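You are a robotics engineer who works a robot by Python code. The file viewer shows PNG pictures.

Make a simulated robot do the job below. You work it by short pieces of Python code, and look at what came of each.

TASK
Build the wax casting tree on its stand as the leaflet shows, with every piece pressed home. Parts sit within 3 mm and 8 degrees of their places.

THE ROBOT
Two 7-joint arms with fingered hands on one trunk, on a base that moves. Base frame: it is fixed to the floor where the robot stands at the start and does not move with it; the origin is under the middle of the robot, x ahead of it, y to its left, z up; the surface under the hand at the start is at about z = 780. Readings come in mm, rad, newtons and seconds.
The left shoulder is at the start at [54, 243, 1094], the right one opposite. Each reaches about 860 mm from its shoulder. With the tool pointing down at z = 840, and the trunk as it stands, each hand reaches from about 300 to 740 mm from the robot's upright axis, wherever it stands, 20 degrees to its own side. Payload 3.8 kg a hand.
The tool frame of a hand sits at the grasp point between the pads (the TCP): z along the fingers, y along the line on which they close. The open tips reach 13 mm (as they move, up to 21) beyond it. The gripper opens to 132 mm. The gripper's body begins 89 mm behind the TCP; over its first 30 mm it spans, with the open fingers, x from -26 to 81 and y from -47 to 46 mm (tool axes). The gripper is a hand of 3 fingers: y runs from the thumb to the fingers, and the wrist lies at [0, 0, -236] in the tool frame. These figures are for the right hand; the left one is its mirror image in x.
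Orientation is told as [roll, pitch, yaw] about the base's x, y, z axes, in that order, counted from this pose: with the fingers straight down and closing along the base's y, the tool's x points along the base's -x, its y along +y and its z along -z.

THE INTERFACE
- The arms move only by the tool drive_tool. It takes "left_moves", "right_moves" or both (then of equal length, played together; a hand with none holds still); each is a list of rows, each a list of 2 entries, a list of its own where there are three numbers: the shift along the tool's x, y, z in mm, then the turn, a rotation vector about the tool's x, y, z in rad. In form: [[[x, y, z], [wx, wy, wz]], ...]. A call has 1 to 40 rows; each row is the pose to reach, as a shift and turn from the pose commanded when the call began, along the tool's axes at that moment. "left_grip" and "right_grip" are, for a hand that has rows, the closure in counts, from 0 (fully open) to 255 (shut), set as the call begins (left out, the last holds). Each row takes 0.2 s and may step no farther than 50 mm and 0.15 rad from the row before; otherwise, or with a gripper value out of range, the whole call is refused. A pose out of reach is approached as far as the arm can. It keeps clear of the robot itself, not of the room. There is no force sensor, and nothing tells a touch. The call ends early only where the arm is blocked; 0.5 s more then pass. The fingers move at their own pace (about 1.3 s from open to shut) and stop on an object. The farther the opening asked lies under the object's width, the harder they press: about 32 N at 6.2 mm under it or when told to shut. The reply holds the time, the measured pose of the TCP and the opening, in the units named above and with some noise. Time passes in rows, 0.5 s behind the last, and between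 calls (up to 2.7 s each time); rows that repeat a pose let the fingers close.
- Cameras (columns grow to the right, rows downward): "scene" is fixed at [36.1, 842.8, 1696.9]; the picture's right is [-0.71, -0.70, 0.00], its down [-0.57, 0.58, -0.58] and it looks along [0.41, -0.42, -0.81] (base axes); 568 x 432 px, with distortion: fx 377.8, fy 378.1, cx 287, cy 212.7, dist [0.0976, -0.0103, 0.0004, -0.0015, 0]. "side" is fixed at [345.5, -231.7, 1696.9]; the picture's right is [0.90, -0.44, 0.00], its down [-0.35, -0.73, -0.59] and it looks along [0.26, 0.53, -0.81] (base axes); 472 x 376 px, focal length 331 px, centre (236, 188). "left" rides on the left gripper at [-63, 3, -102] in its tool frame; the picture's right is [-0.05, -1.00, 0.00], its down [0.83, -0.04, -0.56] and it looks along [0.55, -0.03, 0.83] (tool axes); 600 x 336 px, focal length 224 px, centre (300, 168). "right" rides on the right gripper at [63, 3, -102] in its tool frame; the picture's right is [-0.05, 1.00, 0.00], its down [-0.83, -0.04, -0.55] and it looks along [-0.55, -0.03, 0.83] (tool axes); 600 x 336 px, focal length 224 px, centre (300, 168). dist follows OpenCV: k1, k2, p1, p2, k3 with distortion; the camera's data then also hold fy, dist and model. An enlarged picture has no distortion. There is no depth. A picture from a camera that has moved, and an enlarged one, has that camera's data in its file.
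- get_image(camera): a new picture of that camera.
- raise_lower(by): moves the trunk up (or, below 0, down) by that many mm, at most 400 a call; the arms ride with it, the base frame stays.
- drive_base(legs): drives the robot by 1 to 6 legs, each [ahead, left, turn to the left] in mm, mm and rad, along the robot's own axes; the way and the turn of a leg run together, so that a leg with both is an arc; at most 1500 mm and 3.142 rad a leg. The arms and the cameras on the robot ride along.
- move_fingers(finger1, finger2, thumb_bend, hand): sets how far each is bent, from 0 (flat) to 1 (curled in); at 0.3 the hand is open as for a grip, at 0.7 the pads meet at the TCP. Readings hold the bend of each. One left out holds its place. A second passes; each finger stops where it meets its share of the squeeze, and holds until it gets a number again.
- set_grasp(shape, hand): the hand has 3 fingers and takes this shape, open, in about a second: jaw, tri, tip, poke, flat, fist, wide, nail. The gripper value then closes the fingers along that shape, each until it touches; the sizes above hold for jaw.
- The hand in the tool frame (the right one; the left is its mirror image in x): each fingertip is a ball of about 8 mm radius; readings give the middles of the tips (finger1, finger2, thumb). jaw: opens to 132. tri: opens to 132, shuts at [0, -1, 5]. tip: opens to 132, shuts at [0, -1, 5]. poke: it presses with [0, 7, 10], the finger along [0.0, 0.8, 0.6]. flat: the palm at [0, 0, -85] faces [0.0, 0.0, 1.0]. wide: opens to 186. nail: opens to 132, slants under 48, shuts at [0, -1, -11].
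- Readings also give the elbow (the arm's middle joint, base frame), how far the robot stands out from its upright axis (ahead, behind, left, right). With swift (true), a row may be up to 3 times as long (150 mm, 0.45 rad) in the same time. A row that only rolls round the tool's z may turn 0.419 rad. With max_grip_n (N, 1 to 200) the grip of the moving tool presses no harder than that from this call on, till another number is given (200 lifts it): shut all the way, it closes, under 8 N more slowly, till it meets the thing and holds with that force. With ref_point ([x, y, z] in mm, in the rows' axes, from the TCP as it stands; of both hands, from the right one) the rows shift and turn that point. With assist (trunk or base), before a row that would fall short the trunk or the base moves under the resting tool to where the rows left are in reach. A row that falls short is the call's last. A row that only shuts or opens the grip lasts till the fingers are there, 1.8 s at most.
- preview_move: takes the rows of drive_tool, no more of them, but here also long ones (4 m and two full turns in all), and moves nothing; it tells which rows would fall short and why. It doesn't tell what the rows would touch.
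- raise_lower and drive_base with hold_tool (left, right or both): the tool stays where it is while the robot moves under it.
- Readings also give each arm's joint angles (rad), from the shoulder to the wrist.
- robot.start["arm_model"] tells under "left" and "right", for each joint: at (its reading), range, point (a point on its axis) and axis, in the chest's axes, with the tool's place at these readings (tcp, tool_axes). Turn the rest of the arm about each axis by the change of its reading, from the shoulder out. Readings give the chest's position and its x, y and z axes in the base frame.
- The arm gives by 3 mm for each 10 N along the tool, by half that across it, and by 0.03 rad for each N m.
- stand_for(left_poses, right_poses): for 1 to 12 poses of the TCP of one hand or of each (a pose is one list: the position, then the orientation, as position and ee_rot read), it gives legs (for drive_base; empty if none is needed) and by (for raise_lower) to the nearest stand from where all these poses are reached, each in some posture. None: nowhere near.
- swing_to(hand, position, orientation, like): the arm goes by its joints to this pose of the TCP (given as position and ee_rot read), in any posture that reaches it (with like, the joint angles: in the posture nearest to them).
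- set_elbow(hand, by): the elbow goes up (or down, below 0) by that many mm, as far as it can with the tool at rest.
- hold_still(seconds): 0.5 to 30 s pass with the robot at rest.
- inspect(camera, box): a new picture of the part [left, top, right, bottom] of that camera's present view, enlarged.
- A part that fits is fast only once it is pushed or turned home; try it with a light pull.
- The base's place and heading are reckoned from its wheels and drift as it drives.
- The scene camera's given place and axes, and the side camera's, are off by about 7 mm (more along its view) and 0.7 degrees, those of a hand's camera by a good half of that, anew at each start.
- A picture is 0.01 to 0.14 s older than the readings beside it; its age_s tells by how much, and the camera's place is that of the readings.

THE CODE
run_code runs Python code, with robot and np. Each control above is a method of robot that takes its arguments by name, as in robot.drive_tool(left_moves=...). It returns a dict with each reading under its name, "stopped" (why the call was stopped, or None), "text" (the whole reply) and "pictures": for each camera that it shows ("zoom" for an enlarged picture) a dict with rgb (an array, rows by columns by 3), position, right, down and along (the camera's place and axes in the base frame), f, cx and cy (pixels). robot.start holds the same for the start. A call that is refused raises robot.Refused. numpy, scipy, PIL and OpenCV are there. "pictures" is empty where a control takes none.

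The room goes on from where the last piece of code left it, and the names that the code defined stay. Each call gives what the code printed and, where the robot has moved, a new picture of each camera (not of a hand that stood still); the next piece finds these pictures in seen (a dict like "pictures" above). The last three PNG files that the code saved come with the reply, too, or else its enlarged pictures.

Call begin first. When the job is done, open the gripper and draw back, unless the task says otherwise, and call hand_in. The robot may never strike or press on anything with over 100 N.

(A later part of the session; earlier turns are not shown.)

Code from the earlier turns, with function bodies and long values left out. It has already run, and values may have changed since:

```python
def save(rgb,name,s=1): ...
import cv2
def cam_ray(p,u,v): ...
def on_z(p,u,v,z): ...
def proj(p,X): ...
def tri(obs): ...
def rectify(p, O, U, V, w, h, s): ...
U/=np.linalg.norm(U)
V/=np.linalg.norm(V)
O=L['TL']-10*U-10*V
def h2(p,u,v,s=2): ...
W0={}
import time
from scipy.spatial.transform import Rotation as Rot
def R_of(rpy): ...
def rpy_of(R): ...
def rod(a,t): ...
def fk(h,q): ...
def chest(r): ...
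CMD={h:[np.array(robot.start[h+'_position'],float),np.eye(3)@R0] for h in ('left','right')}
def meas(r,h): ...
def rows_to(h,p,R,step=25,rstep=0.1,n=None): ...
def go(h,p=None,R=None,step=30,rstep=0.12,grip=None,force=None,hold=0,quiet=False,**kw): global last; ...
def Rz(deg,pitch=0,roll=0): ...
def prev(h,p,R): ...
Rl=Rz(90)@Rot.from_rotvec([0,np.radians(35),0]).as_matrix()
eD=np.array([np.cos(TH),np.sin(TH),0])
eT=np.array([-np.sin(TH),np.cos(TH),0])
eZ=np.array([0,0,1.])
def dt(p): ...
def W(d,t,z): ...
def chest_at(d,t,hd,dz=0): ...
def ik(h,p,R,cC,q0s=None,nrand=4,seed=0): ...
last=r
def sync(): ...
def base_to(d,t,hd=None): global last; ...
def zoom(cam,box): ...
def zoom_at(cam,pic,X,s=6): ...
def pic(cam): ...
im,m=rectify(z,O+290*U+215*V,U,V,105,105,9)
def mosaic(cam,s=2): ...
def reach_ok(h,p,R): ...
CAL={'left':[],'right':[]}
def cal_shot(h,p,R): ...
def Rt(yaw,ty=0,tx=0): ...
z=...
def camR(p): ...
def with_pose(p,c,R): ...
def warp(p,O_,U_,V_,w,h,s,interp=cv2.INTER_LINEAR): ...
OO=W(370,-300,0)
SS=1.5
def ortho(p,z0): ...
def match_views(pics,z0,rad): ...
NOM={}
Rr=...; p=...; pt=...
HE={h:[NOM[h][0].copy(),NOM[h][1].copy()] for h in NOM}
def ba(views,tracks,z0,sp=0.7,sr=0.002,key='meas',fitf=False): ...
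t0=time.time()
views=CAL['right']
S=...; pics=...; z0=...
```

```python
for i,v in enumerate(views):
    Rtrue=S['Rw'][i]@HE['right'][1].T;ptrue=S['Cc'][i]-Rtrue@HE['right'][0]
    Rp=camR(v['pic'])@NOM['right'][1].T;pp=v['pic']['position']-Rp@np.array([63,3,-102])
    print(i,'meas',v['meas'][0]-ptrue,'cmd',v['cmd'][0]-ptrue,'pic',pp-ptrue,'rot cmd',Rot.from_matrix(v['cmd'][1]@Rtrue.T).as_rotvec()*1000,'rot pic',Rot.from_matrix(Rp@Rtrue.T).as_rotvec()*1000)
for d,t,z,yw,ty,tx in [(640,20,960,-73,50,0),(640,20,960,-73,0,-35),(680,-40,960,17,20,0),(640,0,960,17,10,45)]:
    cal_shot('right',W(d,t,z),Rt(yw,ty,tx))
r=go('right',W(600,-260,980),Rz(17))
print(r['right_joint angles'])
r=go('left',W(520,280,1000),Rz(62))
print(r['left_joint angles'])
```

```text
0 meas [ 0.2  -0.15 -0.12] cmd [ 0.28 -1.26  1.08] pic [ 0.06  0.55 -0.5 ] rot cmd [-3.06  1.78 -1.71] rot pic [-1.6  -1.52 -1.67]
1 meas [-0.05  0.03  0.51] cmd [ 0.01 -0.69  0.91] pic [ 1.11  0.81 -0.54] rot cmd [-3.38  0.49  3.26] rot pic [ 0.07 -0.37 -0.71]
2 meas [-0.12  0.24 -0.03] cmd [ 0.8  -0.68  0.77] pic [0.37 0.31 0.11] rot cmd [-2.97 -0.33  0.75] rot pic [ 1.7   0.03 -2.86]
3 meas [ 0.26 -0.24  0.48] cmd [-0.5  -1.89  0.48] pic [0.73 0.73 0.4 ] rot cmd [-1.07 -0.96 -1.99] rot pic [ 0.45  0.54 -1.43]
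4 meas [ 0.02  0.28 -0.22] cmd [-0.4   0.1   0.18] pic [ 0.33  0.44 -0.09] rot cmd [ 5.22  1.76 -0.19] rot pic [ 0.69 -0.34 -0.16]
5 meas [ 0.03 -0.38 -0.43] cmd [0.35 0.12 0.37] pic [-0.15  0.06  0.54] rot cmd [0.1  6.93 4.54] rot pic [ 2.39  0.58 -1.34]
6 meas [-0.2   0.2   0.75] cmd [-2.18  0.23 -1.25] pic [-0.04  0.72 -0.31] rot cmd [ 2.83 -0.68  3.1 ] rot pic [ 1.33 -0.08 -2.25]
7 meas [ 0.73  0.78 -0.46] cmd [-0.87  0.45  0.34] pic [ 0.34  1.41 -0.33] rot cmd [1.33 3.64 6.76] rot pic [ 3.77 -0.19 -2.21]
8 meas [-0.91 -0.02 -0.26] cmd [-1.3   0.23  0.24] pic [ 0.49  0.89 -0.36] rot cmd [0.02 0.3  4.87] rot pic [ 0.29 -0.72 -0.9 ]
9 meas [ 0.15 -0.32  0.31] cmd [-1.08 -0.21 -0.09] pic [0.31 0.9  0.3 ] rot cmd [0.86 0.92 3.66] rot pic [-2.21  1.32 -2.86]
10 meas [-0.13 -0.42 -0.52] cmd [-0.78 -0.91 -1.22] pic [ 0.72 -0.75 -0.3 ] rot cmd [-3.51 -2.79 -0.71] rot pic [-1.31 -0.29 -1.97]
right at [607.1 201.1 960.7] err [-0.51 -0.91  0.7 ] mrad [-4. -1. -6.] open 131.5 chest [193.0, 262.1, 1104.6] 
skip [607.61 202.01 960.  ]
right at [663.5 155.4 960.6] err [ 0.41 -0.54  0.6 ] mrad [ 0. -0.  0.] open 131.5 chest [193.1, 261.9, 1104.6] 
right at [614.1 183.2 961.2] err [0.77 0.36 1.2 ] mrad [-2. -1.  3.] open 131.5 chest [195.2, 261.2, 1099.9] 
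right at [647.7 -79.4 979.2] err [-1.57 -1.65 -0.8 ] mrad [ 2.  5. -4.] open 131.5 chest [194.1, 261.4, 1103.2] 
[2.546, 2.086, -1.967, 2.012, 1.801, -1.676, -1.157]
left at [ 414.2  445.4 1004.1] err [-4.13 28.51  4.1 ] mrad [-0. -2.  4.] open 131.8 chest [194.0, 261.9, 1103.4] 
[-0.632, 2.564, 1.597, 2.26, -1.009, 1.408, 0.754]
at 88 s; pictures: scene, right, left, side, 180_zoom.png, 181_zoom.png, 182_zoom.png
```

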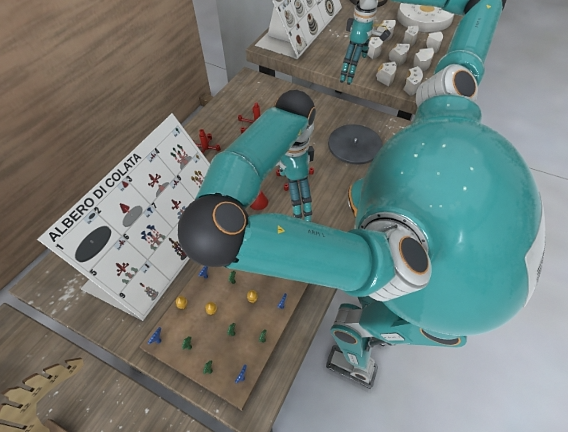

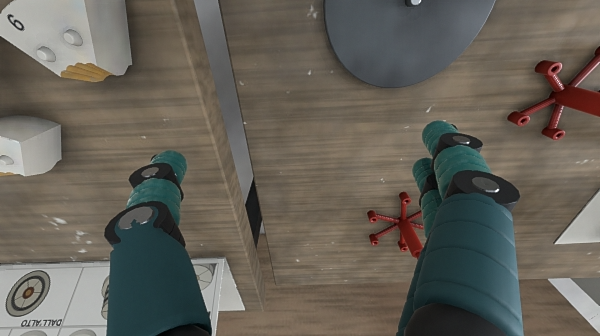

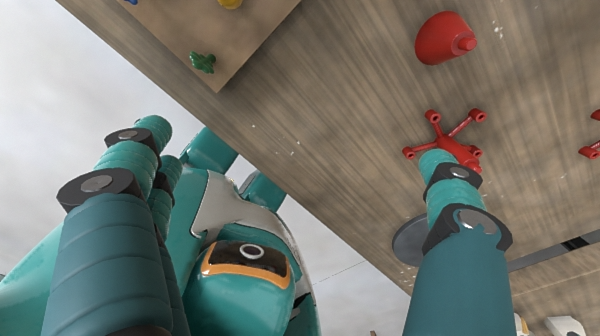

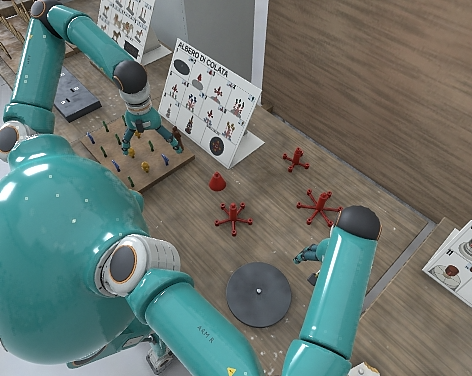

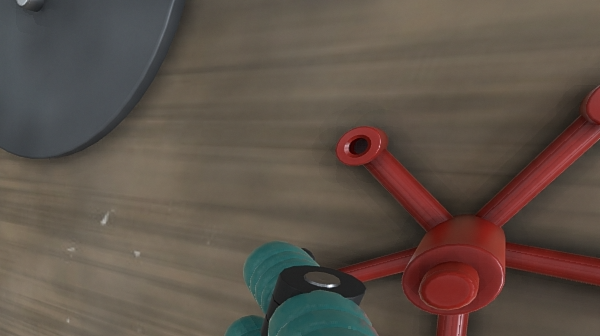

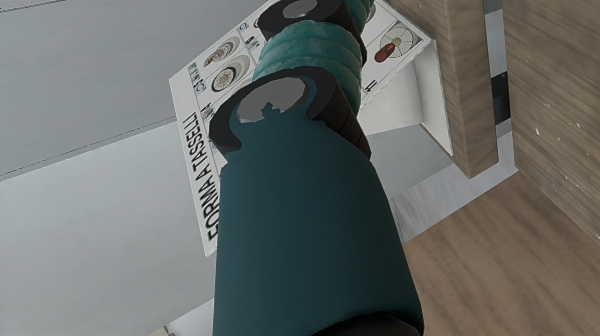

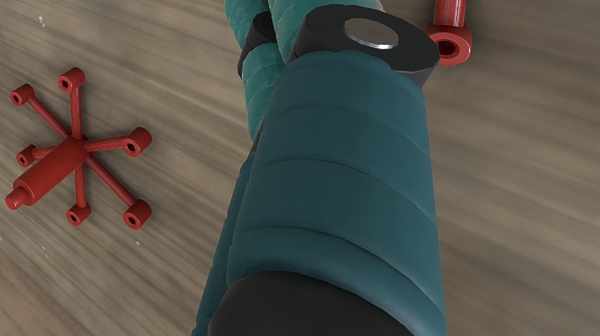

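```python
print(last['text'][:400])
cC=chest(last)
for p,yw in [(W(520,280,1000),62),(W(520,150,980),107),(W(520,560,1020),90),(W(520,450,1020),90)]:
    q,e,m=ik('left',p,Rz(yw),cC,q0s=[np.array([2.0,1.0,-1.5,1.8,-1.2,1.4,0.5])],nrand=0);print(dt(p),q,e,m)
r=robot.preview_move(left_moves=[[[0,0,0],[0,0,0]]]);print(r['text'])
```

```text
time_s: 88.1
left_position: [414.2, 445.4, 1004.1]
left_ee_rot: [-0.002, -0.001, 1.086]
left_opening: 131.8
left_shape: jaw
left_bend: [0.3, 0.3, 0.3]
left_fingertips: [[-12.7, 74.1, 5.0], [13.1, 73.8, 4.8], [-0.7, -75.5, 3.6]]
left_joint angles: [-0.632, 2.564, 1.597, 2.26, -1.009, 1.408, 0.754]
left_elbow: [293.7, 718.5, 1272.7]
left hand out of reach, approached as far as the arm can: row 11 (r
[520. 280.] [ 2.31  1.08 -1.3   2.38 -1.09  1.46  1.01] 0.007172397332345566 0.13725144374714526
[520. 150.] [ 2.36  0.63 -1.37  2.08 -1.18  1.4   1.94] 0.0007466413890998293 0.43404761992696406
[520. 560.] [ 1.56  2.19 -0.81  2.35 -1.    1.57  0.38] 0.058636484482352744 0.15890345395519878
[520. 450.] [-0.17  2.08  1.09  2.35 -0.95  1.54  0.83] 0.005645529150292318 0.15920362314312575
every row is in reach
left fingertips at the last pose, as now bent (base frame): [[353.0, 490.0, 999.0], [342.0, 469.0, 999.0], [480.0, 410.0, 1001.0]]
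at 88 s; pictures: scene, side
```

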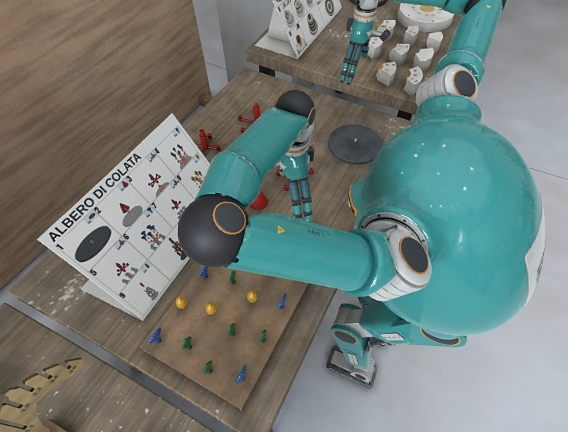

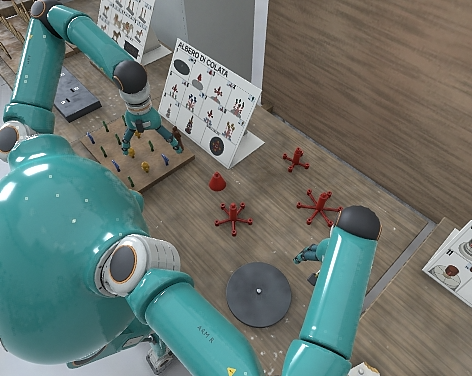

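```python
def go(h,p=None,R=None,step=30,rstep=0.12,grip=None,force=None,hold=0,quiet=False,**kw):
    global last
    p=CMD[h][0].copy() if p is None else np.array(p,float);R=CMD[h][1] if R is None else R
    while True:
        rows=rows_to(h,p,R,step,rstep);part=len(rows)+hold>40
        if part:
            rows=rows[:min(30,len(rows))];pt=CMD[h][0]+CMD[h][1]@np.array(rows[-1][0]);Rt_=CMD[h][1]@Rot.from_rotvec(rows[-1][1]).as_matrix()
        else: rows=rows+[rows[-1]]*hold;pt,Rt_=p,R
        a={h+'_moves':rows}
        if grip is not None: a[h+'_grip']=int(grip)
        if force is not None: a['max_grip_n']=force
        r=robot.drive_tool(**a,**kw);last=r
        pm,Rm=meas(r,h);e=pm-pt;er=Rot.from_matrix(Rm@Rt_.T).as_rotvec()
        CMD[h]=[pt.copy(),Rt_.copy()]
        extra=[l for l in r['text'].split('\n') if l.split(':')[0] not in r]
        if not quiet or extra or r['stopped']: print(h[0],'dtz',np.r_[dt(pm),pm[2]],'err',np.r_[dt(e),e[2]],'mrad',np.round(np.r_[dt(er),er[2]]*1000),'open',r[h+'_opening'],r['stopped'] or '',*extra)
        if r['stopped'] or any('out of reach' in l for l in extra):
            CMD[h]=[pm,Rm];raise RuntimeError('stopped or short')
        if not part: return r
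def swing(h,p,R,like=None):
    global last
    a=dict(hand=h,position=[float(x) for x in p],orientation=[float(x) for x in rpy_of(R)])
    if like is not None: a['like']=[float(x) for x in like]
    r=robot.swing_to(**a);last=r;CMD[h]=[np.array(p,float),R];pm,Rm=meas(r,h)
    print(h,'swung',pm-p,Rot.from_matrix(Rm@R.T).as_rotvec()*1000,r[h+'_joint angles'],r['stopped'],[l for l in r['text'].split('\n') if l.split(':')[0] not in r]);return r
def simswing(h,q1):
    c,C=chest(last);q0=np.array(last[h+'_joint angles'])
    for s in np.linspace(0,1,7):
        p,R,pts=fk(h,q0+s*(np.array(q1)-q0));f=lambda x:np.round(np.r_[dt(c+C@x),(c+C@x)[2]])
        print('  tcp',f(p),'wrist',f(pts[5]),'elbow',f(pts[3]))
sync()
r=go('left',W(520,460,1040),Rz(90));print(r['left_joint angles'])
q,e,m=ik('left',W(530,380,1040),Rz(90),chest(last),q0s=[np.array([2.0,1.3,-1.3,2.3,-1.1,1.4,0.9])],nrand=0);print(q,e,m)
simswing('left',q)
q=np.array([2.2,1.4,-1.3,2.3,-1.1,1.5,0.9]);c,C=chest(last);p,R,_=fk('left',q);print(dt(c+C@p),(c+C@p)[2],rpy_of(C@R));simswing('left',q)
```

```text
l dtz [ 518.45  458.7  1041.6 ] err [-1.55 -1.3   1.6 ] mrad [-6.  1. -1.] open 131.8 
[-0.517, 2.04, 1.517, 2.306, -0.946, 1.669, 0.841]
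[-0.32  2.33  1.31  2.25 -0.88  1.47  0.97] 0.0036272328148298613 0.23393853099854223
  tcp [ 516.  459. 1042.] wrist [ 516.  461. 1278.] elbow [ 369.  716. 1230.]
  tcp [ 519.  445. 1042.] wrist [ 520.  447. 1278.] elbow [ 379.  708. 1239.]
  tcp [ 522.  431. 1042.] wrist [ 523.  434. 1278.] elbow [ 389.  699. 1248.]
  tcp [ 525.  417. 1042.] wrist [ 525.  420. 1278.] elbow [ 397.  690. 1257.]
  tcp [ 527.  404. 1041.] wrist [ 527.  407. 1278.] elbow [ 405.  679. 1266.]
  tcp [ 528.  392. 1041.] wrist [ 529.  393. 1277.] elbow [ 411.  668. 1276.]
  tcp [ 530.  380. 1040.] wrist [ 530.  380. 1276.] elbow [ 417.  657. 1286.]
[577.83 355.86] 1008.0329778952951 [-0.04  0.07  1.37]
  tcp [ 516.  459. 1042.] wrist [ 516.  461. 1278.] elbow [ 369.  716. 1230.]
  tcp [ 529.  482. 1038.] wrist [ 517.  496. 1273.] elbow [ 343.  732. 1213.]
  tcp [ 544.  483. 1027.] wrist [ 527.  521. 1259.] elbow [ 344.  744. 1180.]
  tcp [ 560.  458. 1016.] wrist [ 547.  520. 1243.] elbow [ 373.  745. 1151.]
  tcp [ 572.  415. 1009.] wrist [ 570.  487. 1235.] elbow [ 422.  731. 1145.]
  tcp [ 576.  375. 1007.] wrist [ 582.  431. 1236.] elbow [ 471.  701. 1172.]
  tcp [ 578.  356. 1008.] wrist [ 578.  374. 1244.] elbow [ 498.  662. 1229.]
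at 90 s; pictures: scene, left, side
```

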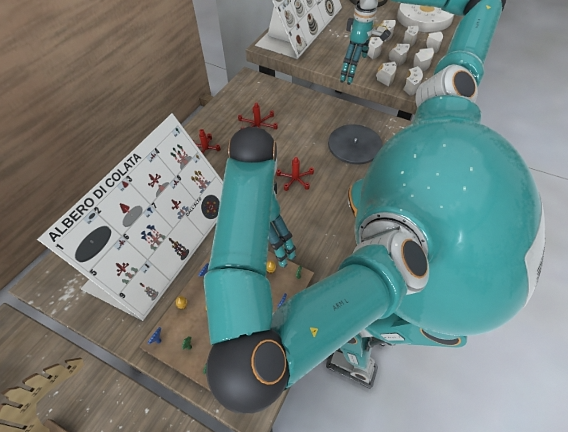

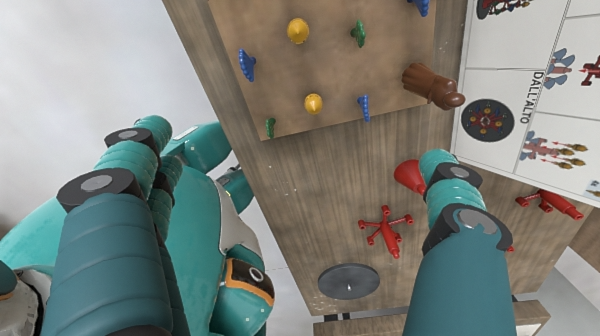

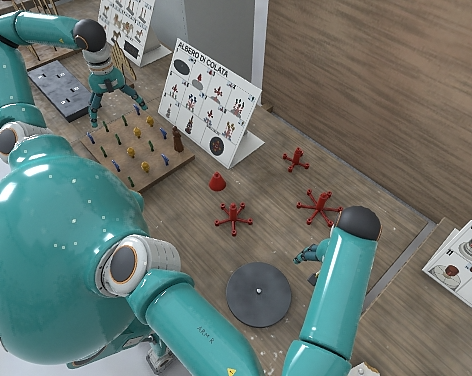

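```python
r=swing('left',W(570,350,1020),Rz(82),like=q)
t0=time.time()
for d,t,z,yw,ty,tx in [(580,220,970,107,0,0),(580,120,960,107,-20,0),(580,140,960,107,25,0),(600,100,960,107,45,0),(640,120,960,62,0,0),(680,80,960,17,0,0),(680,40,960,17,-20,0),(640,60,960,62,-10,25),(600,100,960,107,-10,-30),(560,120,960,152,0,0),(520,140,960,197,0,0),(560,120,980,180,-20,20)]:
    cal_shot('left',W(d,t,z),Rt(yw,ty,tx))
print(time.time()-t0,last['left_joint angles'])
save(np.vstack([np.hstack([cv2.resize(c['pic']['rgb'],(400,224),interpolation=cv2.INTER_AREA) for c in CAL['left'][i:i+3]]) for i in range(0,len(CAL['left'])-2,3)]),'a.png')
```

```text
left swung [-0.05  0.24  0.7 ] [-2.69  2.4   1.83] [2.196, 1.319, -1.241, 2.29, -1.086, 1.595, 1.047] None []
l dtz [581.11 220.47 969.4 ] err [ 1.11  0.47 -0.6 ] mrad [ 7. -1.  0.] open 131.8 
l dtz [577.93 121.25 959.5 ] err [-2.07  1.25 -0.5 ] mrad [4. 1. 4.] open 131.8 
l dtz [578.96 141.18 960.8 ] err [-1.04  1.18  0.8 ] mrad [ 4. -3. -6.] open 131.8 
l dtz [598.89  98.82 960.1 ] err [-1.11 -1.18  0.1 ] mrad [ 3.  1. -1.] open 131.8 
l dtz [641.49 118.16 960.6 ] err [ 1.49 -1.84  0.6 ] mrad [2. 2. 3.] open 131.8 
l dtz [680.38  81.63 959.2 ] err [ 0.38  1.63 -0.8 ] mrad [-0.  5. -6.] open 131.8 
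l dtz [679.47  39.74 960.4 ] err [-0.53 -0.26  0.4 ] mrad [-3. -4. -3.] open 131.8 
l dtz [639.3   59.33 961.  ] err [-0.7  -0.67  1.  ] mrad [-5. -1. -2.] open 131.8 
l dtz [598.83 100.72 960.7 ] err [-1.17  0.72  0.7 ] mrad [ 1.  3. -2.] open 131.8 
l dtz [559.56 119.84 960.2 ] err [-0.44 -0.16  0.2 ] mrad [-2. -1. -3.] open 131.8 
skip [458.33 282.72 960.  ]
l dtz [560.76 120.73 980.4 ] err [0.76 0.73 0.4 ] mrad [-0. -3.  2.] open 131.8 
36.78997492790222 [2.538, 0.243, -1.703, 1.379, -0.766, 1.714, 2.758]
at 116 s; pictures: scene, left, side, a.png
```

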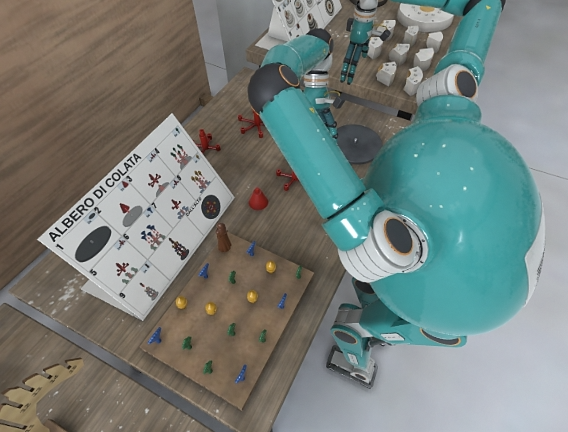

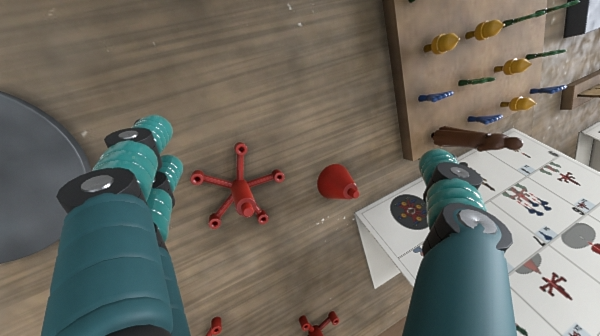

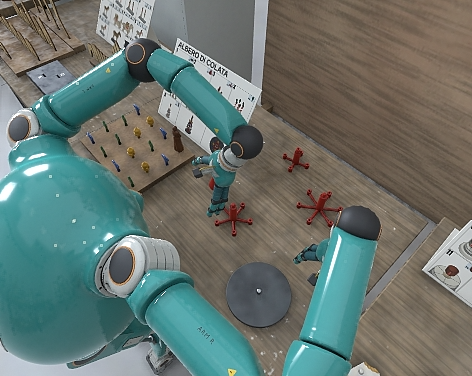

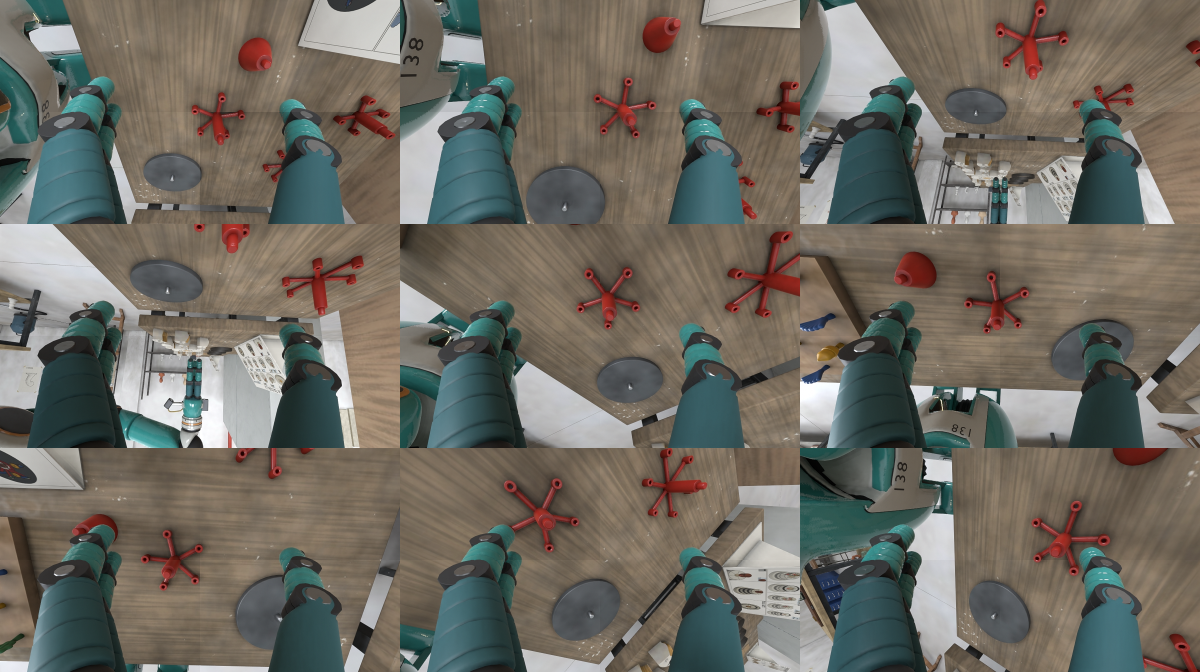

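```python
r=go('left',W(560,260,1000),Rz(107),quiet=True)
for v in CAL['left']: v['h']='left'
views=CAL['right']+CAL['left']
def campose(h,p,R): return p+R@HE[h][0],R@HE[h][1]
def vpose(v):
    dv=v.get('dv',np.zeros(6));return campose(v['h'],v['meas'][0]+dv[:3],Rot.from_rotvec(dv[3:]/300).as_matrix()@v['meas'][1])
t0=time.time()
for rad in (14,5):
    pics=[with_pose(v['pic'],*vpose(v)) for v in views]
    tr=match_views(pics,z0,rad);print(len(tr),np.bincount([i for X,t in tr for i,_ in t]))
    S=ba(views,tr,z0,sp=0.5,sr=0.0012);z0=S['z']
    for i,v in enumerate(views): v['dv']=S['dv'][i]
    for k,h in enumerate(S['hs']): HE[h]=[S['tc'][k],S['Rc'][k]]
print(HE,time.time()-t0)
pics=[with_pose(v['pic'],*vpose(v)) for v in views]
save(pics[1]['rgb'],'a.png')
```

```text
Traceback (most recent call last):
  File "code22", line 10, in <module>
    pics=[with_pose(v['pic'],*vpose(v)) for v in views]
                              ~~~~~^^^
  File "code22", line 7, in vpose
    dv=v.get('dv',np.zeros(6));return campose(v['h'],v['meas'][0]+dv[:3],Rot.from_rotvec(dv[3:]/300).as_matrix()@v['meas'][1])
                                              ~^^^^^
KeyError: 'h'
at 119 s; pictures: scene, left, side
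```

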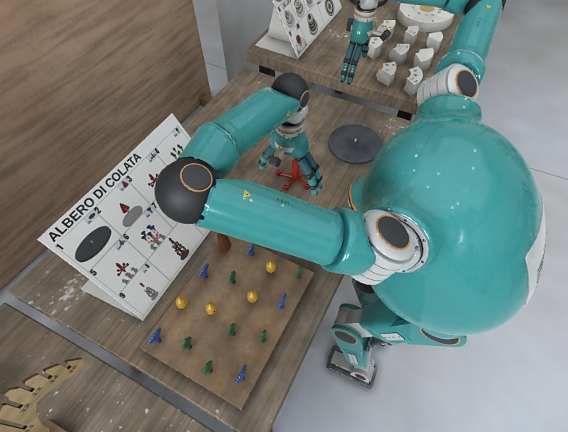

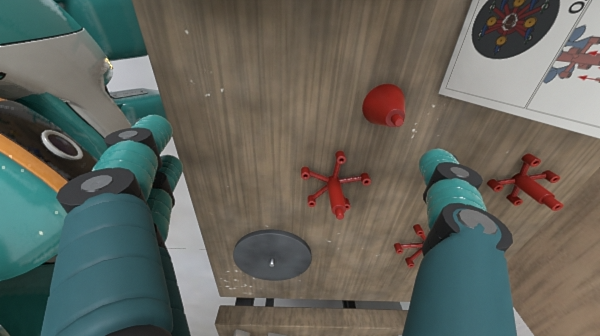

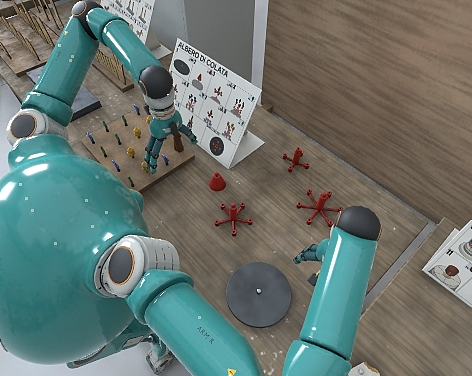

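```python
for v in CAL['right']: v['h']='right'
t0=time.time()
for rad in (14,5):
    pics=[with_pose(v['pic'],*vpose(v)) for v in views]
    tr=match_views(pics,z0,rad);print(len(tr),np.bincount([i for X,t in tr for i,_ in t]))
    S=ba(views,tr,z0,sp=0.5,sr=0.0012);z0=S['z']
    for i,v in enumerate(views): v['dv']=S['dv'][i]
    for k,h in enumerate(S['hs']): HE[h]=[S['tc'][k],S['Rc'][k]]
print(HE,time.time()-t0)
pics=[with_pose(v['pic'],*vpose(v)) for v in views]
```

```text
79 [20 36 43 35 32 37 24 32 28 37 26 42 23 24 39 44 26 22 22 32 38 21 17 27 23]
it 9 obs 750 med px 0.09753559808958252 z 779.8018098763769 he [[-0.32  0.23  4.04 -0.9  -0.01 -1.19  0.  ]
 [ 4.63  0.42 -3.41  0.67  1.29 -0.48 -0.  ]] sd [0.32 0.26 0.38 0.16 0.2  0.23 0.01 0.29 0.2  0.38 0.14 0.15 0.25 0.01 0.44] dv rms [0.52 0.4  0.45 0.21 0.2  0.3 ]
80 [21 40 42 33 32 37 21 35 29 39 33 39 26 25 41 40 26 19 21 38 39 24 24 36 25]
it 2 obs 785 med px 0.05585905674991857 z 779.9164879846803 he [[-0.28  0.21  4.1  -0.91 -0.01 -1.17  0.  ]
 [ 4.54  0.43 -3.4   0.71  1.29 -0.42 -0.  ]] sd [0.31 0.25 0.38 0.14 0.19 0.22 0.01 0.28 0.19 0.37 0.13 0.15 0.23 0.01 0.44] dv rms [0.52 0.41 0.46 0.2  0.19 0.32]
{'left': [array([-62.88,   2.89, -99.1 ]), array([[-0.06,  0.83,  0.56],
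       [-1.  , -0.05, -0.03],
       [ 0.  , -0.56,  0.83]])], 'right': [array([  67.04,    2.27, -104.83]), array([[-0.05, -0.83, -0.55],
       [ 1.  , -0.04, -0.02],
       [-0.  , -0.55,  0.83]])]} 44.76776099205017
at 119 s; pictures: none, as the robot has not moved
```

```python
from scipy.ndimage import map_coordinates
def chan(rgb,col):
    f=cv2.GaussianBlur(rgb.astype(np.float32),(0,0),0.7);r,g,b=f[...,0],f[...,1],f[...,2]
    if col=='red': return (r-g)/(r+g+10)-0.33
    if col=='green': return (g-np.maximum(r,b*1.08))/(g+r+12)-0.06
    if col=='blue': return (b-np.maximum(r,g))/(b+r+12)-0.10
    if col=='yellow': return np.minimum((g-b)/(g+b+12)-0.33,(r-g)/(r+g+12)+0.0)
def handmask(rgb):
    f=cv2.GaussianBlur(rgb.astype(np.float32),(0,0),1.0);r,g,b=f[...,0],f[...,1],f[...,2]
    teal=(g>r*1.25+3)&(b>g*0.8)&(b<g*1.35)
    dark=(f.max(2)<62)&(f.max(2)-f.min(2)<12)
    return teal|dark
def edges(p,col,minarea=150,nohand=True,near=None):
    c=chan(p['rgb'],col);m=(c>0).astype(np.uint8)
    m=cv2.morphologyEx(m,cv2.MORPH_CLOSE,np.ones((3,3),np.uint8))
    cs,_=cv2.findContours(m,cv2.RETR_EXTERNAL,cv2.CHAIN_APPROX_NONE)
    cs=[k[:,0,:] for k in cs if cv2.contourArea(k)>minarea]
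    if not cs: return np.zeros((0,2))
    P=np.vstack(cs).astype(float);H,Wd=c.shape
    P=P[(P[:,0]>3)&(P[:,0]<Wd-4)&(P[:,1]>3)&(P[:,1]<H-4)]
    gy,gx=np.gradient(cv2.GaussianBlur(c,(0,0),1.0))
    s=lambda a,P:map_coordinates(a,[P[:,1],P[:,0]],order=1,mode='nearest')
    n=np.c_[s(gx,P),s(gy,P)];n/=np.linalg.norm(n,axis=1,keepdims=True)+1e-9
    a=s(c,P);b=s(c,P-1.5*n);P=P-n*(1.5*np.clip(a/(a-b+1e-9),0,1))[:,None]
    if nohand:
        hm=handmask(p['rgb']).astype(np.float32);P=P[(s(hm,P-4*n)<.3)&(s(hm,P-7*n)<.3)]
    return P+.5
def rays(p,P):
    d=p['along']+((P[:,0]-p['cx'])/p['f'])[:,None]*p['right']+((P[:,1]-p['cy'])/p.get('fy',p['f']))[:,None]*p['down']
    return np.tile(p['position'],(len(P),1)),d/np.linalg.norm(d,axis=1,keepdims=True)
def sd_cyl(rr,z,r,z0,z1,rd=0.3):
    a=rr-r+rd;b=np.abs(z-(z0+z1)/2)-(z1-z0)/2+rd
    return np.minimum(np.maximum(a,b),0)+np.hypot(np.maximum(a,0),np.maximum(b,0))-rd
def sd_cone(rr,z,r0,r1,z0,z1):
    k=np.hypot(z1-z0,r1-r0);a=((rr-r0)*(z1-z0)-(z-z0)*(r1-r0))/k
    return np.maximum(a,np.maximum(z0-z,z-z1))
def sd_tier(X,g,n):
    Rc,Hc,rp,Hp,Ra,rs_,s0,s1,ra,a0,a1=g
    rr=np.hypot(X[...,0],X[...,1]);z=X[...,2];an=np.arctan2(X[...,1],X[...,0]);an=(an+np.pi/n)%(2*np.pi/n)-np.pi/n
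    x=rr*np.cos(an);y=rr*np.sin(an)
    d=np.minimum(sd_cyl(rr,z,Rc,0,Hc),sd_cyl(rr,z,rp,Hc-5,Hp,1.2 if n>4 else .3))
    d=np.minimum(d,sd_cyl(np.hypot(x-Ra,y),z,rs_,s0,s1))
    t=np.clip((x*Ra+(z-a0)*(a1-a0))/(Ra**2+(a1-a0)**2),0,1)
    return np.minimum(d,np.sqrt((x-t*Ra)**2+y**2+(z-a0-t*(a1-a0))**2)-ra)
def sd_conepart(X,g,n=None):
    r0,r1,Hc,rp,Hp=g;rr=np.hypot(X[...,0],X[...,1]);z=X[...,2]
    return np.minimum(sd_cone(rr,z,r0,r1,0,Hc),sd_cyl(rr,z,rp,Hc-5,Hp,1.2))
def ray_min(sdf,o,d,c,rad,t=None):
    if t is None:
        tc=np.einsum('ij,ij->i',c-o,d);ts=tc[:,None]+np.linspace(-rad,rad,int(rad)+1)[None]
        v=sdf(o[:,None]+ts[...,None]*d[:,None]);t=ts[np.arange(len(o)),v.argmin(1)];spans=(2,.4)
    else: spans=(1.,.2)
    for sp in spans:
        ts=t[:,None]+np.linspace(-sp,sp,11)[None];v=sdf(o[:,None]+ts[...,None]*d[:,None]);k=v.argmin(1);t=ts[np.arange(len(o)),k]
    return v[np.arange(len(o)),k],t
def fit_sil(sd,g,n,p0,Rp,o,d,free,gfree=(),rad=80,cz=40,gates=(6,3,1.5,1.0,0.7),its=3,prior=None,maxn=2500,sel=None):
    # pose p0,Rp ; free: indices of [x,y,z,rx,ry,rz] (world-frame), gfree: shape indices
    g=np.array(g,float);p0=np.array(p0,float);free=list(free);gfree=list(gfree)
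    cw=p0+Rp@np.array([0,0,cz]);k=np.linalg.norm(np.cross(cw-o,d),axis=1)<rad+8;o,d=o[k],d[k]
    if len(o)>maxn: k=np.random.default_rng(0).choice(len(o),maxn,replace=False);o,d=o[k],d[k]
    def app(x):
        dx=np.zeros(6);dx[free]=x[:len(free)];gg=g.copy();gg[gfree]+=x[len(free):]
        dR=Rot.from_rotvec(dx[3:]/50).as_matrix();cw=p0+Rp@np.array([0,0,cz])
        return cw+dx[:3]+dR@(p0-cw),dR@Rp,gg
    N=len(free)+len(gfree)
    for gate in gates:
        for it in range(its):
            v,t=ray_min(lambda X:sd(X,g,n),(o-p0)@Rp,d@Rp,np.array([0,0,cz]),rad);Xw=o+t[:,None]*d
            w=np.where(np.abs(v)<gate*1.5,(1-(v/gate/1.5)**2)**2,0)
            if sel is not None: w=w*sel((Xw-p0)@Rp)
            J=np.empty((len(o),N))
            for j in range(N):
                x=np.zeros(N);x[j]=0.02;a,b,gg=app(x);v1=sd((Xw-a)@b,gg,n);x[j]=-.02;a,b,gg=app(x);J[:,j]=(v1-sd((Xw-a)@b,gg,n))/0.04
            A=J.T@(J*w[:,None]);x=-np.linalg.solve(A+0.5*np.eye(N),J.T@(w*v));p0,Rp,g=app(x)
    return dict(p=p0,R=Rp,g=g,rms=np.sqrt((w*v*v).sum()/max(w.sum(),1e-9)),n=int((w>0.3).sum()),N=len(o),X=Xw[w>.3],A=A)
def Zr(deg): return Rot.from_euler('z',deg,degrees=True).as_matrix()
def ypr(R): 
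    return dict(yaw=round(float(np.degrees(np.arctan2(R[1,0],R[0,0]))),2),tilt_dt=np.round(np.degrees(dt(R[:,2])),2))
def allrays(ps,col,**k):
    R_=[rays(p,edges(p,col,**k)) for p in ps];return np.vstack([a for a,b in R_]),np.vstack([b for a,b in R_])
o,d=allrays(pics,'red');print(len(o))
G={};POSE={}
t0=time.time()
for nm,n,xy,yw,g in [('t5',5,W0['t5_top'],30.7,[11,80,5,91,55,7,8,22,4,10,14]),('t6',6,W0['t6_top'],26,[11,80,5,91,65,7,8,22,4,10,14]),('t4',4,W0['t4_top'],31.5,[11,64,7,78,44,7,8,22,4,10,14])]:
    f=fit_sil(sd_tier,g,n,[xy[0],xy[1],780],Zr(yw),o,d,[0,1,5],gates=(10,6,3),its=3)
    f=fit_sil(sd_tier,g,n,f['p'],f['R'],o,d,[0,1,5],range(11),gates=(3,1.5,1),its=3,maxn=5000)
    G[nm]=f['g'];POSE[nm]=(f['p'],f['R']);print(nm,f['p'],dt(f['p']),ypr(f['R']),f['g'],f['rms'],f['n'],f['N'])
f=fit_sil(sd_conepart,[27,11,55,5,66],0,[*W0['cone_top'][:2],780],np.eye(3),o,d,[0,1],range(5),rad=50,cz=30,gates=(10,5,2,1))
G['cone']=f['g'];POSE['cone']=(f['p'],f['R']);print(f['p'],dt(f['p']),f['g'],f['rms'],f['n'],f['N'],time.time()-t0)
```

```text
45249
t5 [579.18 259.71 780.  ] [629.24  83.42] {'yaw': 30.93, 'tilt_dt': array([0., 0.])} [10.81 72.38  5.61 87.12 55.04  6.79 -0.43 17.4   4.01  4.23  4.28] 0.2610709062149128 4431 5000
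t6 [849.27 173.17 780.  ] [863.35 -76.67] {'yaw': 26.71, 'tilt_dt': array([0., 0.])} [10.87 72.99  5.55 87.6  66.05  6.89 -0.11 17.54  3.92  4.37  4.51] 0.22015922150083947 4965 5000
t4 [885.33 377.2  780.  ] [956.19 108.55] {'yaw': 32.56, 'tilt_dt': array([0., 0.])} [10.93 54.82  6.88 73.82 44.04  6.84 -0.1  17.85  3.93  4.73  4.55] 0.253794913040317 4897 5000
[589.73 409.55 780.  ] [682.15 224.  ] [29.31 10.34 51.47  5.33 63.44] 0.25263915427551864 2310 2500 5.855006694793701
at 119 s; pictures: none, as the robot has not moved
```

```python
def cur(h,r=None):
    return meas(last if r is None else r,h)
def hzoom(h,X=None,s=6,uv=None,asp=None):
    c,Rw=campose(h,*cur(h));base=with_pose(dict(f=223.58,cx=300,cy=168),c,Rw)
    u,v=proj(base,X)[0] if uv is None else uv
    w,hh=int(round(600/s)),int(round(336/s))
    x0=int(np.clip(round(u-w/2),0,600-w));y0=int(np.clip(round(v-hh/2),0,336-hh))
    z=with_pose(zoom(h,[x0,y0,x0+w,y0+hh]),c,Rw);z['tool']=cur(h);z['h']=h;return z
def grid(ims,name='a.png',nc=2,s=1):
    ims=[(i['rgb'] if isinstance(i,dict) else i) for i in ims]
    H=max(i.shape[0] for i in ims);Wd=max(i.shape[1] for i in ims)
    ims=[np.pad(i,((0,H-i.shape[0]),(0,Wd-i.shape[1]),(0,0))) for i in ims]
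    while len(ims)%nc: ims.append(np.zeros_like(ims[0]))
    save(np.vstack([np.hstack(ims[i:i+nc]) for i in range(0,len(ims),nc)]),name,s)
PIN=np.array([538,11,802.]);print(dt(PIN))
zs=[]
for d_,t_,z_,yw,ty in [(540,-150,900,17,0),(560,-190,870,107,-20),(540,-170,860,62,-25)]:
    p_,R_=W(d_,t_,z_),Rt(yw,ty)
    if reach_ok('right',p_,R_):
        go('right',p_,R_,hold=2);zs.append(hzoom('right',PIN));print(last['right_joint angles'])
    else: print('skip')
grid(zs,s=1)
```

```text
[ 518.72 -143.16]
r dtz [ 540.52 -151.95  898.8 ] err [ 0.52 -1.95 -1.2 ] mrad [1. 3. 4.] open 131.5 
[2.409, 2.056, -2.021, 2.471, 1.689, -1.414, -0.731]
r dtz [ 560.96 -188.73  869.6 ] err [ 0.96  1.27 -0.4 ] mrad [7. 6. 7.] open 131.5 
[2.398, 2.19, -2.211, 2.15, 1.941, -1.227, -2.854]
r dtz [ 540.69 -170.27  859.7 ] err [ 0.69 -0.27 -0.3 ] mrad [ 8. -0. -1.] open 131.5 
[2.089, 2.423, -2.053, 2.464, 1.679, -0.853, -2.005]
at 126 s; pictures: scene, right, side, a.png
```

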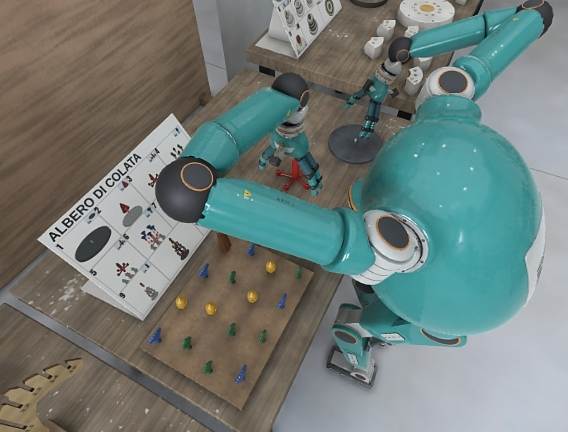

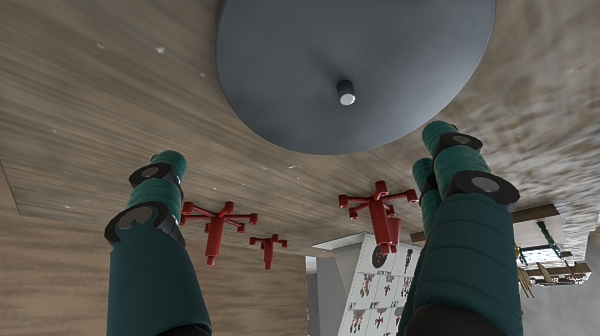

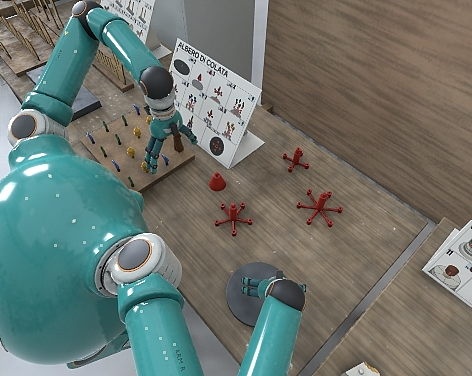

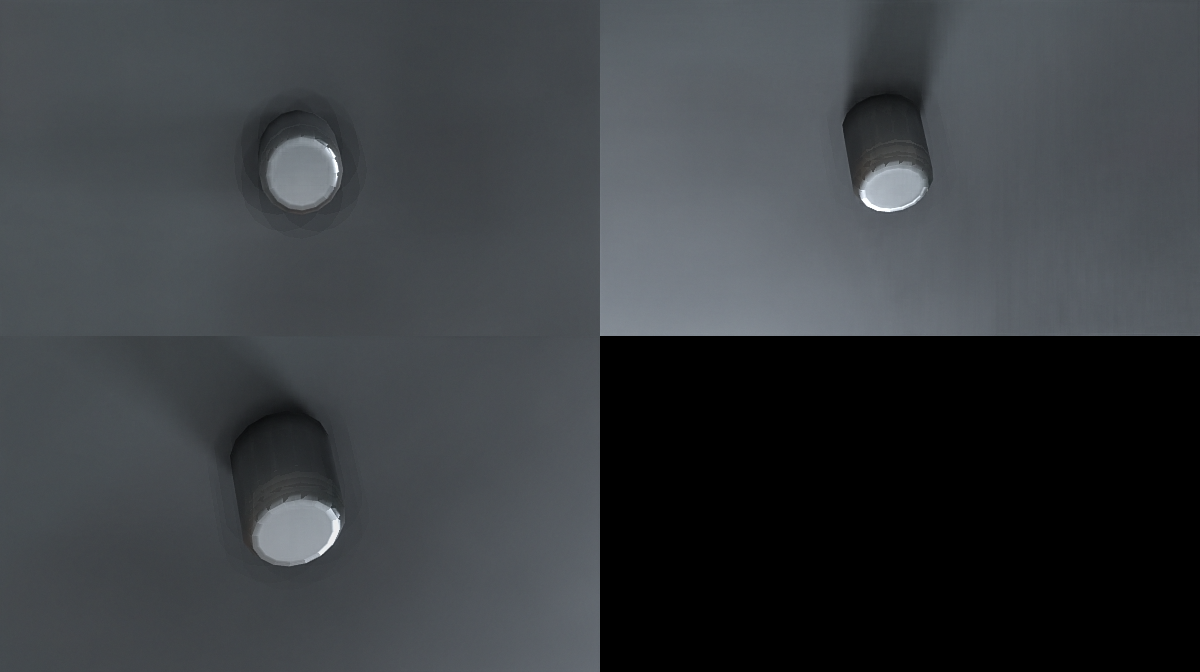

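```python
X,e=tri([(zs[0],303,174),(zs[1],293.5,187.5),(zs[2],296.5,195.5)]);print(X,dt(X),e)
X2,e=tri([(zs[1],283,123),(zs[2],280,116)]);print(X2,dt(X2),e)
PIN=X.copy()
for z in zs: print('pin dia',84*np.dot(X-z['position'],z['along'])/z['f'],np.dot(X-z['position'],z['along'])/z['f'])
def cnt(op): return int(round(np.clip(255*(1-op/132.),0,255)))
go('right',W(560,-150,940),Rz(17),quiet=True)
go('left',W(560,420,1040),Rz(107),quiet=True)
pc=POSE['cone'][0]
Rg=Rz(17);pg=pc-1.7*Rg[:,1]
go('right',[pg[0],pg[1],940],Rg,grip=cnt(70),quiet=True)
go('right',[pg[0],pg[1],880],Rg,hold=2);print(last['right_joint angles'],last['right_fingertips'])
z=hzoom('right',pc+[0,0,30],3);o,d=allrays([z],'red')
f=fit_sil(sd_conepart,G['cone'],0,pc,np.eye(3),o,d,[0,1],rad=50,cz=30);print(f['p']-pc,f['rms'],f['n'])
grid([z],nc=1)
```

```text
[538.94  12.06 804.68] [ 519.93 -142.41] [0.6, 0.5, 0.4]
[539.22  11.48 791.63] [ 520.03 -143.05] [0.3, 0.3]
pin dia 11.994578330828706 0.14279259917653223
pin dia 12.505141196250225 0.1488707285267884
pin dia 9.809360713823565 0.11677810373599481
r dtz [681.78 223.54 882.  ] err [-0.38  1.24  2.  ] mrad [4. 4. 1.] open 69.3 
[2.342, 0.63, -1.82, 1.695, 1.96, -1.138, -0.175] [[11.8, 43.0, 5.3], [-11.8, 43.4, 4.7], [-0.5, -43.7, 4.4]]
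[-1.06  0.41  0.  ] 0.24389296372250813 514
at 134 s; pictures: scene, right, left, side, a.png
```

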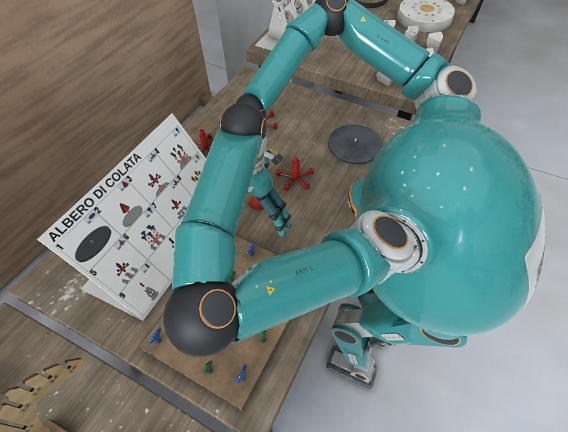

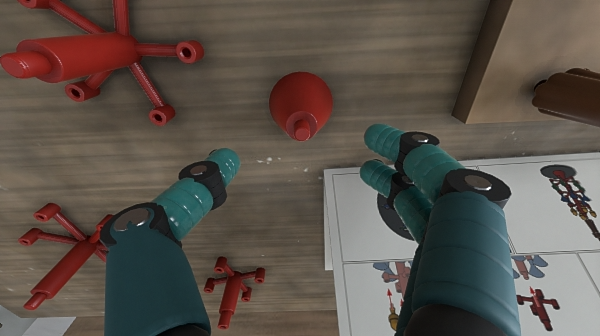

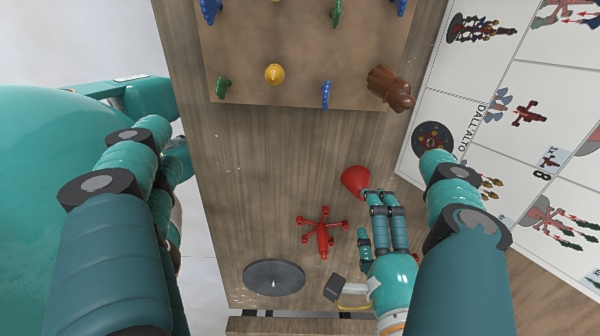

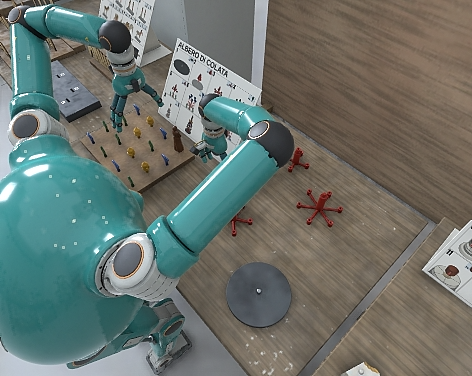

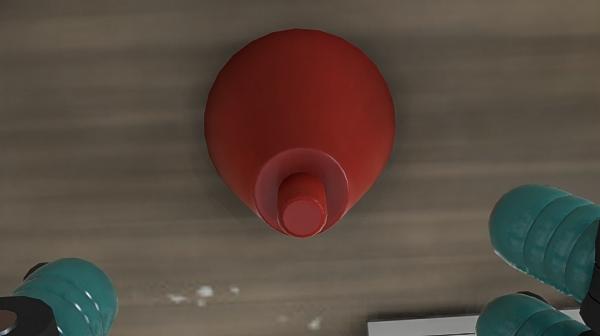

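```python
pg=pc+np.array([-.5,.2,0])-1.7*Rg[:,1]
go('right',[pg[0],pg[1],826],Rg,step=15,hold=2)
r=go('right',grip=255,force=12,hold=4);print(r['right_fingertips'],r['right_bend'])
z1_=hzoom('right',pc+[0,0,30],3)
r=go('right',[pg[0],pg[1],866],step=8,hold=2);print(r['right_fingertips'],r['right_bend'])
z2_=hzoom('right',pc+[0,0,70],3)
z3_=hzoom('left',pc+[0,0,70],5)
grid([z1_,z2_,z3_])
```

```text
r dtz [681.09 223.33 828.2 ] err [-0.65  0.7   2.2 ] mrad [5. 2. 2.] open 69.3 
r dtz [681.09 223.33 829.9 ] err [-0.65  0.7   3.9 ] mrad [5. 2. 2.] open 21.0 
[[12.5, 17.0, 4.8], [-12.3, 18.9, 4.1], [0.2, -19.7, 4.0]] [0.65, 0.63, 0.63]
r dtz [680.8  223.41 867.9 ] err [-0.94  0.78  1.9 ] mrad [5. 4. 2.] open 20.3 
[[12.3, 15.8, 5.5], [-12.2, 18.7, 5.7], [0.8, -18.5, 3.5]] [0.65, 0.63, 0.64]
at 139 s; pictures: scene, right, side, a.png
```

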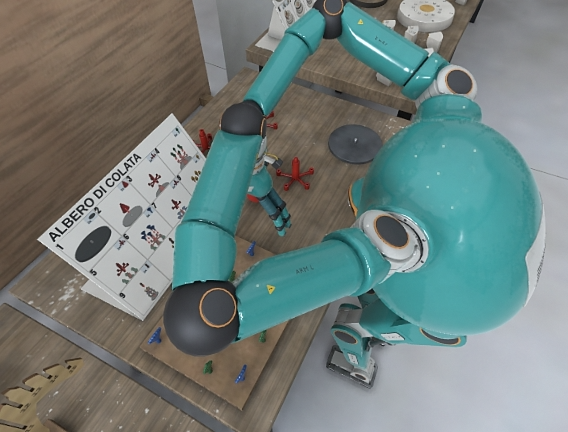

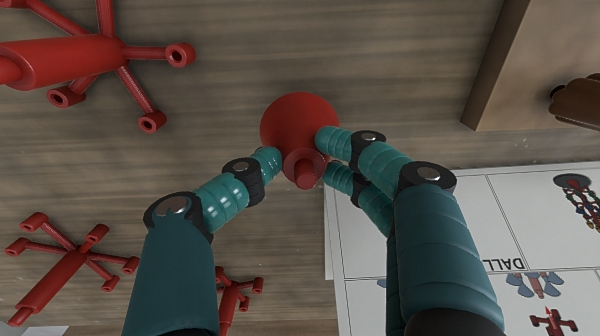

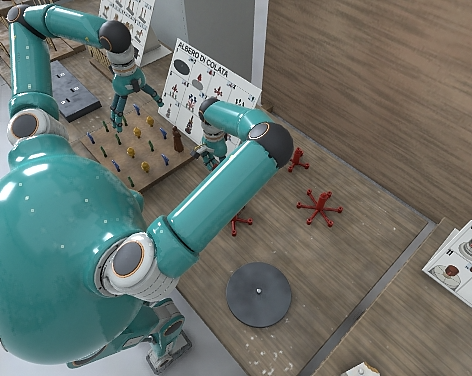

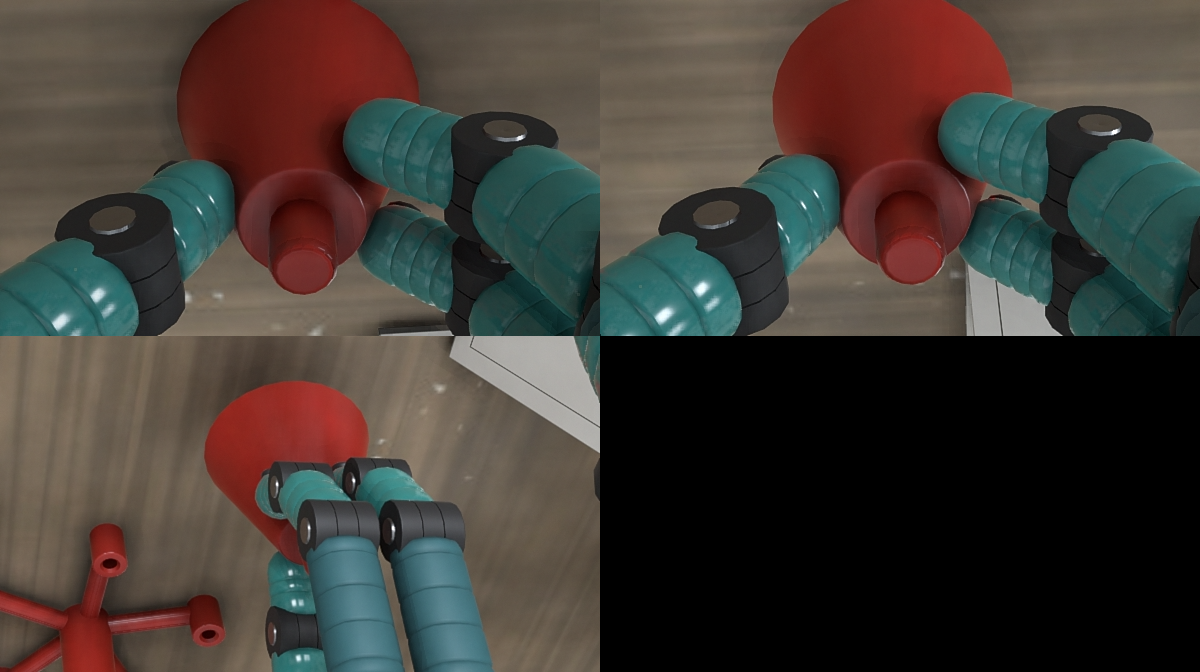

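```python
def resync(h,a=1.0):
    pm,Rm=cur(h);p,R=CMD[h];CMD[h]=[p+a*(pm-p),Rot.from_rotvec(a*Rot.from_matrix(Rm@R.T).as_rotvec()).as_matrix()@R]
resync('right',.8)
go('right',[pg[0],pg[1],945],quiet=True)
go('right',W(520,-144,945),quiet=True)
go('right',W(520,-144,880),hold=2)
go('left',W(520,250,980),Rt(107,20),quiet=True)
print(reach_ok('left',W(500,100,880),Rt(107,45)))
go('left',W(500,100,880),Rt(107,45),hold=2)
def inhand(h,sd,g,n,pl,Rl,zs,free=range(6),col='red',**k):
    pt,Rr=cur(h);o,d=allrays(zs,col)
    f=fit_sil(sd,g,n,pt+Rr@pl,Rr@Rl,o,d,free,**k)
    f['pl']=Rr.T@(f['p']-pt);f['Rl']=Rr.T@f['R']
    print('base dtz',np.r_[dt(f['p']),f['p'][2]],ypr(f['R']),'in tool',f['pl'],'rms',round(f['rms'],2),f['n'],f['N'])
    return f
def overlay(z,f,extra=()):
    im=np.ascontiguousarray(z['rgb']).copy()
    for u,v in proj(z,f['X']): 
        if 0<=u<im.shape[1] and 0<=v<im.shape[0]: im[int(v),int(u)]=(255,255,0)
    for X in extra:
        u,v=proj(z,X)[0];cv2.drawMarker(im,(int(u),int(v)),(0,255,255),cv2.MARKER_CROSS,9,1)
    return im
pt,Rr=cur('right');pl=np.array([0,1.7,50.]);Rl=Rr.T
za_=hzoom('right',pt+Rr@[0,0,25],2.6);zb_=hzoom('left',pt+Rr@[0,0,45],3.5)
f=inhand('right',sd_conepart,G['cone'],0,pl,Rl,[za_,zb_],rad=50,cz=30)
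grid([overlay(za_,f,[PIN]),overlay(zb_,f,[PIN,f['p']])],nc=2)
```

```text
r dtz [ 519.22 -141.12  946.9 ] err [-0.78  2.88 66.9 ] mrad [1. 1. 0.] open 0.0 
True
l dtz [506.72 141.43 927.9 ] err [ 6.72 41.43 47.9 ] mrad [159.   5.  -6.] open 131.8 stopped in row 6 (left hand): the arm was blocked; the commanded pose is now the measured one
Traceback (most recent call last):
  File "code28", line 10, in <module>
    go('left',W(500,100,880),Rt(107,45),hold=2)
    ~~^^^^^^^^^^^^^^^^^^^^^^^^^^^^^^^^^^^^^^^^^
  File "code20", line 19, in go
    CMD[h]=[pm,Rm];raise RuntimeError('stopped or short')
                   ^^^^^^^^^^^^^^^^^^^^^^^^^^^^^^^^^^^^^^
RuntimeError: stopped or short
at 150 s; pictures: scene, right, left, side
```

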